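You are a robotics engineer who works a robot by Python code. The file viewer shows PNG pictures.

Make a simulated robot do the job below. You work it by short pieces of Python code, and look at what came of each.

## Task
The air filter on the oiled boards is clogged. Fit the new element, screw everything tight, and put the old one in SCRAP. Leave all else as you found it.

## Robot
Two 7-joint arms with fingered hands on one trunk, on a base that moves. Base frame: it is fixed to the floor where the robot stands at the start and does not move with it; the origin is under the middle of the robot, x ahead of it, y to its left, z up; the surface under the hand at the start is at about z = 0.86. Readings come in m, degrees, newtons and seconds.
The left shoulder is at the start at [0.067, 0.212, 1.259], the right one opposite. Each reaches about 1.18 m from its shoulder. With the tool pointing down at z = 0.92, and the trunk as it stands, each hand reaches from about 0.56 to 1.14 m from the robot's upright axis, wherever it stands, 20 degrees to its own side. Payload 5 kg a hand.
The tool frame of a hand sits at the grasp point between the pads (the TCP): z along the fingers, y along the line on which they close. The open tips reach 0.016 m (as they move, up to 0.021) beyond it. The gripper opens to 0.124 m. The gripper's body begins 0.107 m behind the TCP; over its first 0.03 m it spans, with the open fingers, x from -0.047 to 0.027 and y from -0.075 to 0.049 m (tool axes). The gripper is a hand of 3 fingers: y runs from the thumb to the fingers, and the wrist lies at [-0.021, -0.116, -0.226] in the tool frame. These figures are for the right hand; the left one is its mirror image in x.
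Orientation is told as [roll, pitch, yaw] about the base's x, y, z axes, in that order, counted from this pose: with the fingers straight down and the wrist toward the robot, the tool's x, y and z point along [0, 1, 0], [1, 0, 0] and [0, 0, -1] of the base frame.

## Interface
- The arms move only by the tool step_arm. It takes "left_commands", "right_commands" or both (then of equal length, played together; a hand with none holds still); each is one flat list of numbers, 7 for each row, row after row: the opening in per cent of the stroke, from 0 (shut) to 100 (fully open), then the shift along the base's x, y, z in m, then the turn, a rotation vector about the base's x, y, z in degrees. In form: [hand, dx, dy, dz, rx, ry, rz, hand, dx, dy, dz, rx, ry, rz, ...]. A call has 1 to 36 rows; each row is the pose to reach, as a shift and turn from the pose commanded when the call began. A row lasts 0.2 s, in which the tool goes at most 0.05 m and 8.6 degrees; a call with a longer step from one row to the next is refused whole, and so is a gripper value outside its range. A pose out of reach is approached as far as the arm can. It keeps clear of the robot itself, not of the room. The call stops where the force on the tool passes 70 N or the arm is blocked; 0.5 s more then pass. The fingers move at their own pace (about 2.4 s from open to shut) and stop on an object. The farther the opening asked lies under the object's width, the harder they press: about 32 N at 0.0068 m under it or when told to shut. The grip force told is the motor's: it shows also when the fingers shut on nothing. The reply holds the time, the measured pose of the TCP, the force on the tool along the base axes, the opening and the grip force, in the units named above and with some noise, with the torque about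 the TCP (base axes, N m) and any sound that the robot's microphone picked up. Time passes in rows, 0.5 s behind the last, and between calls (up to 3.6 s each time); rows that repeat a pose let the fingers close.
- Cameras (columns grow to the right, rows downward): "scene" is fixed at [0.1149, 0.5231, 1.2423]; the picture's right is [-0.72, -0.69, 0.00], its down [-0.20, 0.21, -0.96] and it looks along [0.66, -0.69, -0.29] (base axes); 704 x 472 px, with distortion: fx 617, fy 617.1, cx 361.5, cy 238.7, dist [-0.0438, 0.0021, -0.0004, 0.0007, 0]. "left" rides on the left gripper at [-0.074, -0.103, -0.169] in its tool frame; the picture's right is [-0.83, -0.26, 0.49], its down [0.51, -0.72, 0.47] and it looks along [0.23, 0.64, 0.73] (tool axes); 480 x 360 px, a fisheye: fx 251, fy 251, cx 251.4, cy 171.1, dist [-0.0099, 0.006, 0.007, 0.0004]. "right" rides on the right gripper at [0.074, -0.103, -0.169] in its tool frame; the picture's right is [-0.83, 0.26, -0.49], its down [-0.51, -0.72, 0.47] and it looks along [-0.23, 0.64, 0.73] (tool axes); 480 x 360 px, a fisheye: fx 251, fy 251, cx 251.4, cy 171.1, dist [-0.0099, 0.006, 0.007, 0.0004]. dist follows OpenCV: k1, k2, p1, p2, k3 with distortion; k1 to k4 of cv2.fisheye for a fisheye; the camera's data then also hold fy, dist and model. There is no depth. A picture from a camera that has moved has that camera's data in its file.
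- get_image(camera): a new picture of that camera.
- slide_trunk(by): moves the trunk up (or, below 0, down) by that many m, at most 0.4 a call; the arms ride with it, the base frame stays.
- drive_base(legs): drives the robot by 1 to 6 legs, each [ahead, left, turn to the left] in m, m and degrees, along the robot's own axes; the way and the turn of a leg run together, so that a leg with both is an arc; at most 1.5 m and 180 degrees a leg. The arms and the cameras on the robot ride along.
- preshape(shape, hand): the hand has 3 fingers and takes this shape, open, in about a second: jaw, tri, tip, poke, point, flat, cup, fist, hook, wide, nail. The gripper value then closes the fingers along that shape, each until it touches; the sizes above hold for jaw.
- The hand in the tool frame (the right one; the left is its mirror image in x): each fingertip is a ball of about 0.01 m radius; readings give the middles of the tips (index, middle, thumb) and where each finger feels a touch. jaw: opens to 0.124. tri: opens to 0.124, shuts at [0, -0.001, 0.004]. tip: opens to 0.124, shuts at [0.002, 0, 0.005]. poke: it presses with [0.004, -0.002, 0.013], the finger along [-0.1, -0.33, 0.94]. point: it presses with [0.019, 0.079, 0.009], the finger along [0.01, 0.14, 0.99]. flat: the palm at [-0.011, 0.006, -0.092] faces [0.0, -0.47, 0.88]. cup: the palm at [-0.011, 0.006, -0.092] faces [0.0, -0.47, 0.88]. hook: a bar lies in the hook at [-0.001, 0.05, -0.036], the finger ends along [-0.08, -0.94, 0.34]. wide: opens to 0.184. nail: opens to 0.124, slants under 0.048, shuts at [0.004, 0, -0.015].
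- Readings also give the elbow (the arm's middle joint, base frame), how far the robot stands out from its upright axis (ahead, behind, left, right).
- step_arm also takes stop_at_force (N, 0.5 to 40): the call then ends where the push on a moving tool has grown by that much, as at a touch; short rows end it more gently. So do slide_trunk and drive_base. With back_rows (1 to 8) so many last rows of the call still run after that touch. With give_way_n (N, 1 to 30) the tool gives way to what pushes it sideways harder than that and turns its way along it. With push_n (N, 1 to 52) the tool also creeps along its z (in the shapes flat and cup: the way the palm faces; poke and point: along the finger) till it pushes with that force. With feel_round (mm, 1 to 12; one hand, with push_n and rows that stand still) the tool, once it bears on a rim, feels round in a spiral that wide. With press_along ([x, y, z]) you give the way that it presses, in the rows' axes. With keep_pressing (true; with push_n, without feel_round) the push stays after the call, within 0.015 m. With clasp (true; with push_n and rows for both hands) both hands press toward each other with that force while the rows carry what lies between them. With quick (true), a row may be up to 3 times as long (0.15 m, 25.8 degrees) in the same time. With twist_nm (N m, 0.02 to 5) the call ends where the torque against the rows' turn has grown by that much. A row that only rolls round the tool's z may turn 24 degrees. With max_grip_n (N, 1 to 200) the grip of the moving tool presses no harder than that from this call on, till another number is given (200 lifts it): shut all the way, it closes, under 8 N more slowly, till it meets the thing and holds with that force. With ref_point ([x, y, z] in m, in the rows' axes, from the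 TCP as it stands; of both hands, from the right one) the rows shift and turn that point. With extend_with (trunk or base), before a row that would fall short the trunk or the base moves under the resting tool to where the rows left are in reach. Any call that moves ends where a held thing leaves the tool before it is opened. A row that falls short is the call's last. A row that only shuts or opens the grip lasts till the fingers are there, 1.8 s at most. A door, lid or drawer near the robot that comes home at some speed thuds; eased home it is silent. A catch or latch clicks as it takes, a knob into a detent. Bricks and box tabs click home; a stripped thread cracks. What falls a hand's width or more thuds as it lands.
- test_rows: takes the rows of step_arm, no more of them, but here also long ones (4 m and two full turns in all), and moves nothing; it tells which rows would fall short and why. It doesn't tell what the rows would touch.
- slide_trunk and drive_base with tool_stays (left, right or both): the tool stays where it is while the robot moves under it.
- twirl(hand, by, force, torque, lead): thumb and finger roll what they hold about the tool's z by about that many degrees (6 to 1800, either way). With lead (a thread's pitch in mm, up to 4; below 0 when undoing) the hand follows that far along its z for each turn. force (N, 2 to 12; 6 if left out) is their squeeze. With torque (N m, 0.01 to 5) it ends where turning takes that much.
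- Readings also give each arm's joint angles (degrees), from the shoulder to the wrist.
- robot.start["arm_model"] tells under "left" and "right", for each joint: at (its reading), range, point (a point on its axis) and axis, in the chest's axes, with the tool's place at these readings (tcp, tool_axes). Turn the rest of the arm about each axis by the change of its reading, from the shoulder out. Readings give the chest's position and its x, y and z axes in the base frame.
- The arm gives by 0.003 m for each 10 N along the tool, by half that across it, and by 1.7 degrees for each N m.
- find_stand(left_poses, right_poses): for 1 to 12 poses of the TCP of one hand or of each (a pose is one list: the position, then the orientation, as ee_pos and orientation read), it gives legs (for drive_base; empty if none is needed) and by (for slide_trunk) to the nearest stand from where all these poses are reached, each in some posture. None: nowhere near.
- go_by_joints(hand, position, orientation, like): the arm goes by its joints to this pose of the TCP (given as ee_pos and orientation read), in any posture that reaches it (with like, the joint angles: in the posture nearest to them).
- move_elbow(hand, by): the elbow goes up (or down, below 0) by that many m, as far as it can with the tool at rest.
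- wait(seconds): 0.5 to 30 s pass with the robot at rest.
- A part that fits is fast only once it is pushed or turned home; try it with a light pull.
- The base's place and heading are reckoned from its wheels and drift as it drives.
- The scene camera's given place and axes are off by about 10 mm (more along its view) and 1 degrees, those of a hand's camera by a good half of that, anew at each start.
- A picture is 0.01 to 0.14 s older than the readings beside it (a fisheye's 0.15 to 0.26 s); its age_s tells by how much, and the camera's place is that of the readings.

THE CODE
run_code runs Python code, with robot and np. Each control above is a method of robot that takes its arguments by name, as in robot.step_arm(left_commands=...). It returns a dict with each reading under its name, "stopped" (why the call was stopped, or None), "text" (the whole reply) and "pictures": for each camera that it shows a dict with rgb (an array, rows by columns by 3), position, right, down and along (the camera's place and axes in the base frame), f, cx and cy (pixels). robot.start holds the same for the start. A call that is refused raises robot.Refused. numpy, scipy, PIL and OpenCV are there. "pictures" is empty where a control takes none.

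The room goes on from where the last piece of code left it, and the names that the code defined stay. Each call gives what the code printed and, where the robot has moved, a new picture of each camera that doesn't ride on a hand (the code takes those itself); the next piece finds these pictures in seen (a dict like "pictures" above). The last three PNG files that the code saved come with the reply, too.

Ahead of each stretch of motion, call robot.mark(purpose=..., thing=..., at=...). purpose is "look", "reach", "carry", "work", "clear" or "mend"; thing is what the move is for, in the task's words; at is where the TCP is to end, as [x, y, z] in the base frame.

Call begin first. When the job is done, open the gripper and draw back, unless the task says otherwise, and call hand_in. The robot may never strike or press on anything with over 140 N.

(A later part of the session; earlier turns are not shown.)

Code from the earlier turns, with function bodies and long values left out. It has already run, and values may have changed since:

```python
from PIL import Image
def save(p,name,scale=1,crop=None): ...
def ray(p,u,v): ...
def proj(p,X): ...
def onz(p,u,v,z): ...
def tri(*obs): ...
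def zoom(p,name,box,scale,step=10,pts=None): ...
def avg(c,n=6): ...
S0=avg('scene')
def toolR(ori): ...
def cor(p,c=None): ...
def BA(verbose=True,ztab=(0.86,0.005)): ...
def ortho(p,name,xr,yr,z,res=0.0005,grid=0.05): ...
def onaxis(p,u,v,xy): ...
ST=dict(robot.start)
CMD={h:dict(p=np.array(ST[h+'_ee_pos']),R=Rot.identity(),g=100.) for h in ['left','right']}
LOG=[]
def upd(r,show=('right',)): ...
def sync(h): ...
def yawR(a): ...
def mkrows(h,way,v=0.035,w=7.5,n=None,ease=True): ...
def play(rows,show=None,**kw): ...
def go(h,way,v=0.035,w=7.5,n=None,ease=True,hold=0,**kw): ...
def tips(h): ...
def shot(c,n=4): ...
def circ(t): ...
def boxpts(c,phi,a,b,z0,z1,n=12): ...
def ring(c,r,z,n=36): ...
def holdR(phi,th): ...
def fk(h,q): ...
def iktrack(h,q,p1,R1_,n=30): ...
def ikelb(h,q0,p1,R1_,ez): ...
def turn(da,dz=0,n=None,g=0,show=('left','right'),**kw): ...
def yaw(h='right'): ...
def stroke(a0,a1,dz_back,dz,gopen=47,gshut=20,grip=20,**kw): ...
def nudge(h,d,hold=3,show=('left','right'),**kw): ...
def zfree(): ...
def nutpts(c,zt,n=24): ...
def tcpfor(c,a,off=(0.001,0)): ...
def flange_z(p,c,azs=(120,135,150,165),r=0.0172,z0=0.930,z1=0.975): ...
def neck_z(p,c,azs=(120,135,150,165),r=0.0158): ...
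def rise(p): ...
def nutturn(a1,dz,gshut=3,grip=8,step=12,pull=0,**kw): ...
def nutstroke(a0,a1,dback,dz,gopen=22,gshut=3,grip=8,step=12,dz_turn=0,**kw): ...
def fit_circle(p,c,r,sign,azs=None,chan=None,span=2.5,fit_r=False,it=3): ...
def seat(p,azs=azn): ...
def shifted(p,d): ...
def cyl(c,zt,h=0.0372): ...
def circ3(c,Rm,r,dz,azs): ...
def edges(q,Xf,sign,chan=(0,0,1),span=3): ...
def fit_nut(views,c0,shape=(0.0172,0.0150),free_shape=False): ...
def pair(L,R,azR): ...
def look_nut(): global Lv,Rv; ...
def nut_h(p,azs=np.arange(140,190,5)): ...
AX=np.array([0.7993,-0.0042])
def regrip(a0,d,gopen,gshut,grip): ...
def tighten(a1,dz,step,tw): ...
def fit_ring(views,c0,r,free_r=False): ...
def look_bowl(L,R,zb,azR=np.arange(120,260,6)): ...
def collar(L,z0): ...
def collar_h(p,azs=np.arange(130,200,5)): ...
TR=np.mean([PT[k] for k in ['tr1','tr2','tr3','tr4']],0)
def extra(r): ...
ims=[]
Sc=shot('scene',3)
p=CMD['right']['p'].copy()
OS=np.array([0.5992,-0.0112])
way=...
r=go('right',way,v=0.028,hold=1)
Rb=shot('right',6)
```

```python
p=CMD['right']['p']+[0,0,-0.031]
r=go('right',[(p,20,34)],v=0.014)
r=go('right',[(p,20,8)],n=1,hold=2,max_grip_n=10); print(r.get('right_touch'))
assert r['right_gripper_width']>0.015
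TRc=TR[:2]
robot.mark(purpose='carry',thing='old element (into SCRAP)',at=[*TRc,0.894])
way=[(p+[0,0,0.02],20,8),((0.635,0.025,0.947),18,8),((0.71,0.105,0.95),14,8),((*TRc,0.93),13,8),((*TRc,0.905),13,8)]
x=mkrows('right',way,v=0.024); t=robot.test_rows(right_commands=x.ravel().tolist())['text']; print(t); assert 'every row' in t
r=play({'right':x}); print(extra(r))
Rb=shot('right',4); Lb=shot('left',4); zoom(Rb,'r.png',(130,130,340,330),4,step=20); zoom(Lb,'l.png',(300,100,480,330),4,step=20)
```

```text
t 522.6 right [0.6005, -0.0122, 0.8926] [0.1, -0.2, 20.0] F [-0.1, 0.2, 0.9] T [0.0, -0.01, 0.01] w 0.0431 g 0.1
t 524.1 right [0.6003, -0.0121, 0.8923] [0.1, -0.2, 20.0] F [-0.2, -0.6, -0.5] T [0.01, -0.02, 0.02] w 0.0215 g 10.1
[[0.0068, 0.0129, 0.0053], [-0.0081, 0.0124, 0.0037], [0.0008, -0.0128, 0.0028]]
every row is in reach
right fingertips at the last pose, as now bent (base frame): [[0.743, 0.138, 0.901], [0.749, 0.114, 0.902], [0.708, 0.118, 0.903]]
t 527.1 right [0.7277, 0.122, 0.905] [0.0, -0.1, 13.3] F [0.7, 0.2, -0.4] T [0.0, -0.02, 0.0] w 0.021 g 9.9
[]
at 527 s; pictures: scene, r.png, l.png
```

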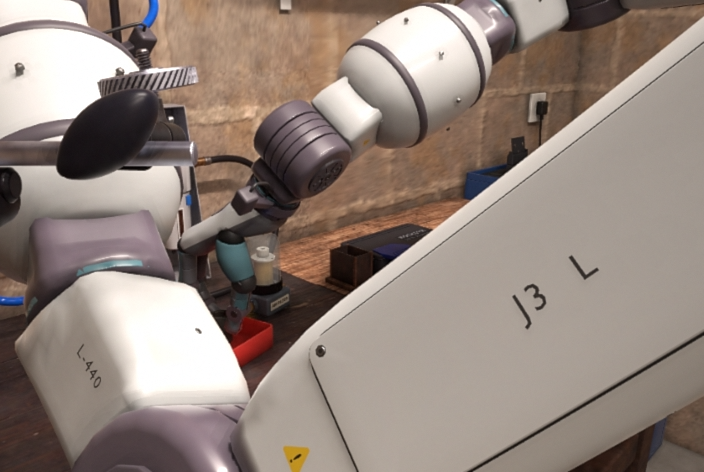

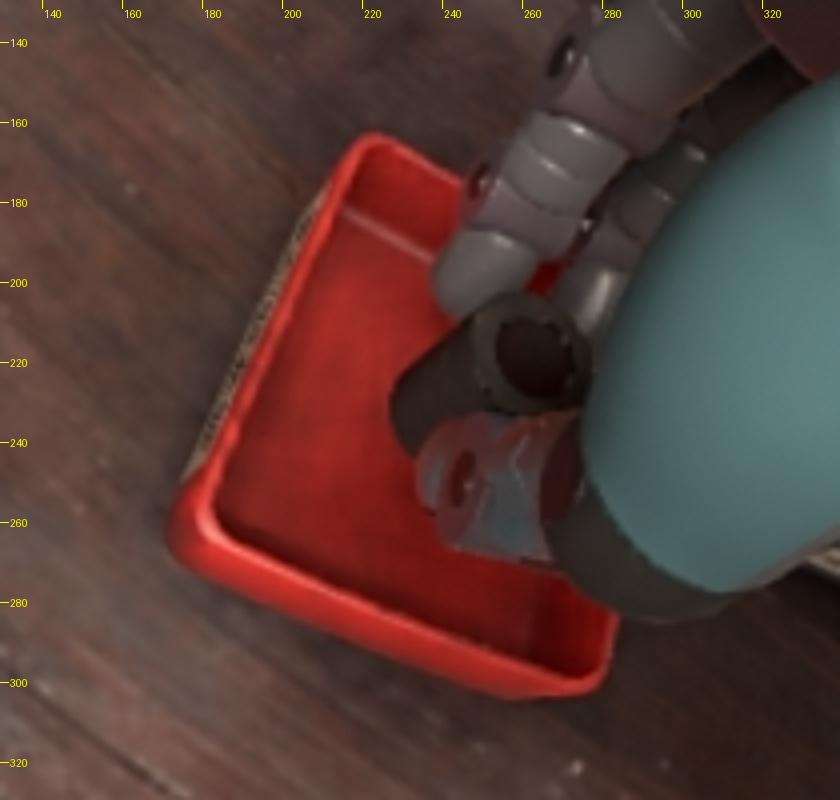

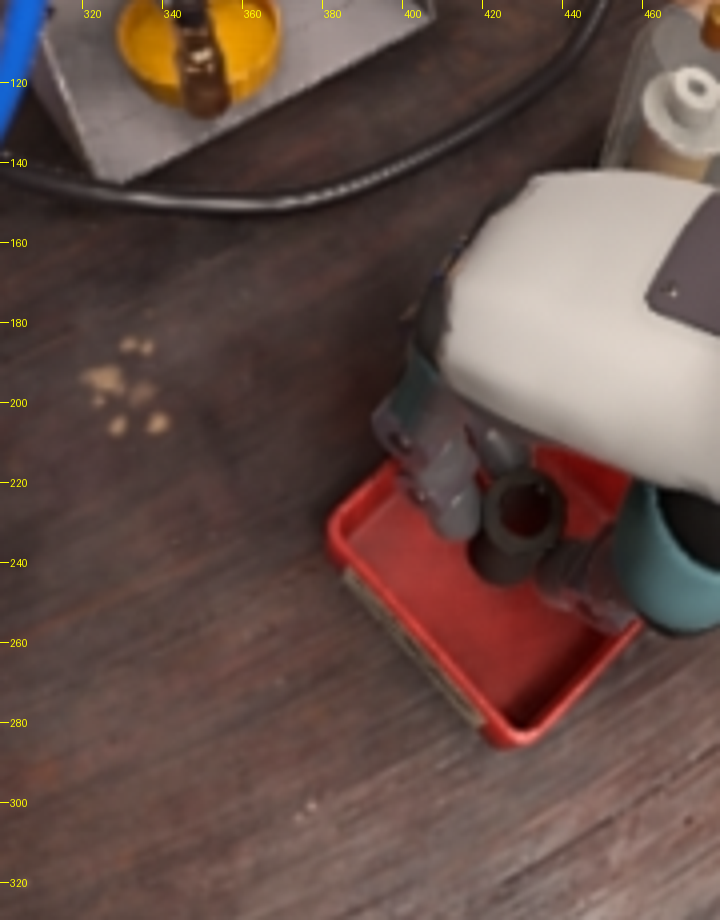

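```python
p=CMD['right']['p'].copy()
r=go('right',[(p+[0,0,-0.018],13,8)],v=0.003,ease=False,stop_at_force=2.5)
assert r['stopped']
p=CMD['right']['p'].copy()
robot.mark(purpose='clear',thing='old element in SCRAP',at=[0.69,-0.2,1.12])
r=go('right',[(p,CMD['right']['R'],31)],n=1)
way=[(p+[0,0,0.025],13,31),(p+[-0.008,-0.008,0.06],13,36),((0.68,0.02,1.04),10,65),((0.69,-0.2,1.12),0,100)]
xr=mkrows('right',way,v=0.032)
xl=np.array([[g,0,0,0,0,0,0] for g in np.linspace(62,100,len(xr))])
r=play({'left':xl,'right':xr}); print(extra(r),r['left_elbow'])
Se_=shot('scene',6); Re_=shot('right',6); Le_=shot('left',6)
a=np.hstack([S0['rgb'][210:380,180:340],Se_['rgb'][210:380,180:340]]); Image.fromarray(a).resize((1600,850),Image.BICUBIC).save('s.png')
save(Re_,'r.png',2); save(Le_,'l.png',2)
```

```text
STOPPED: stopped in row 6 (right hand): the force on the tool changed by as much as was asked; the commanded pose now lies on the row's line, as far along as the tool got
t 528.8 right [0.7263, 0.1217, 0.8959] [0.1, -0.1, 13.3] F [-0.9, -0.5, -0.6] T [0.0, 0.02, 0.03] w 0.021 g 9.8
t 530.3 right [0.7261, 0.1217, 0.8962] [0.1, -0.1, 13.3] F [-0.4, -0.6, 0.6] T [0.02, 0.0, -0.03] w 0.0379 g 0.1
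t 534.0 left [0.7832, 0.2891, 1.0495] [-4.9, 0.0, 0.0] F [0.2, 0.4, -0.2] T [0.03, 0.02, -0.01] w 0.1159 g 0.1
t 534.0 right [0.69, -0.1994, 1.1197] [0.3, 0.0, -0.1] F [0.0, -0.8, -0.2] T [0.02, 0.02, 0.01] w 0.1032 g 0.1
[] [0.2997, 0.4004, 1.0359]
at 542 s; pictures: scene, s.png, r.png, l.png
```

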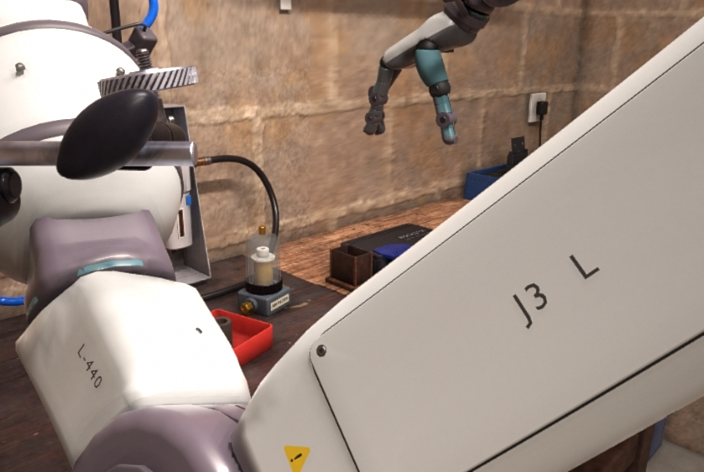

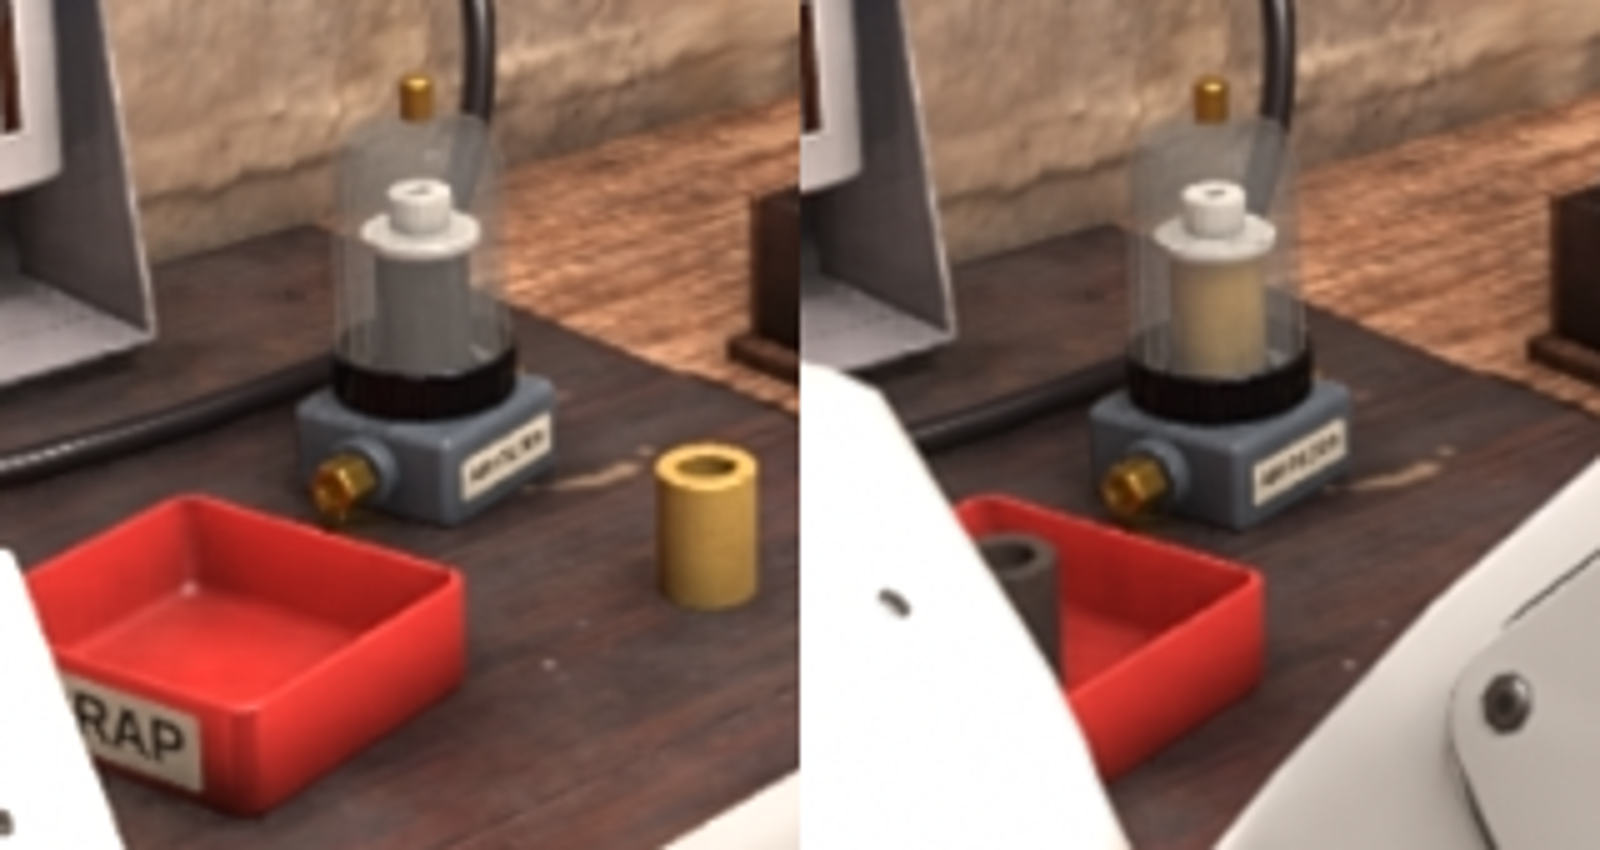

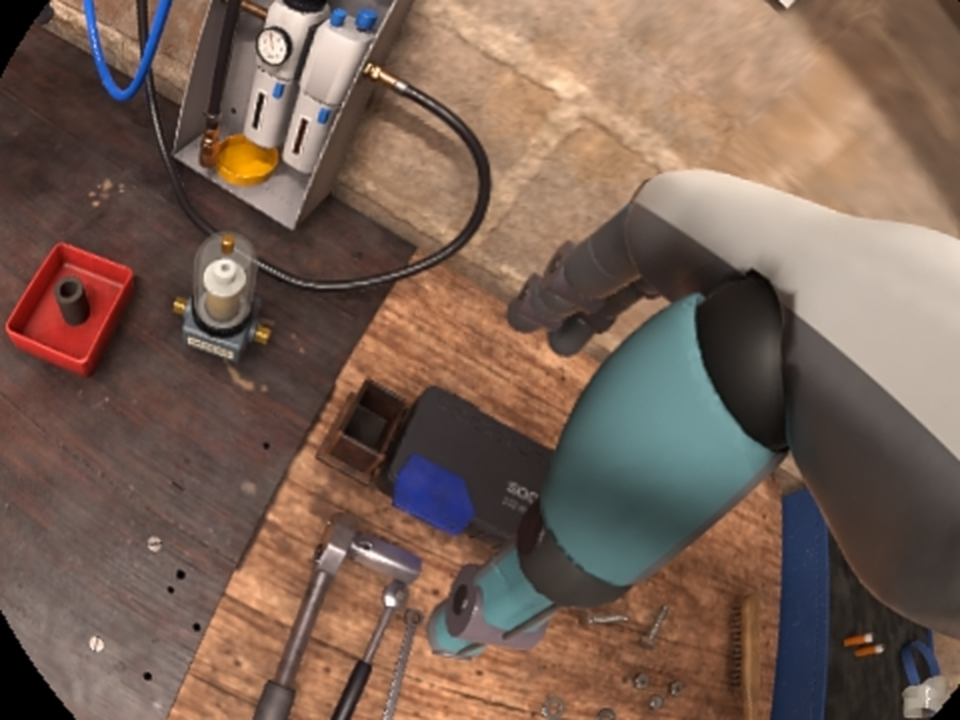

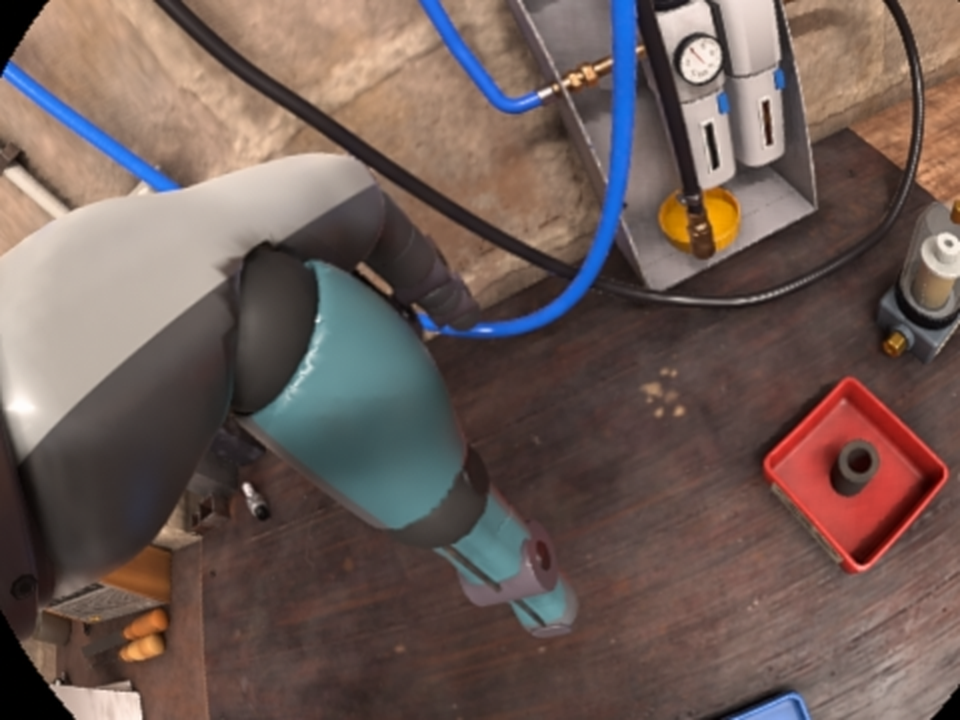

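Request:
hand_in()

```text
Handed in.
```

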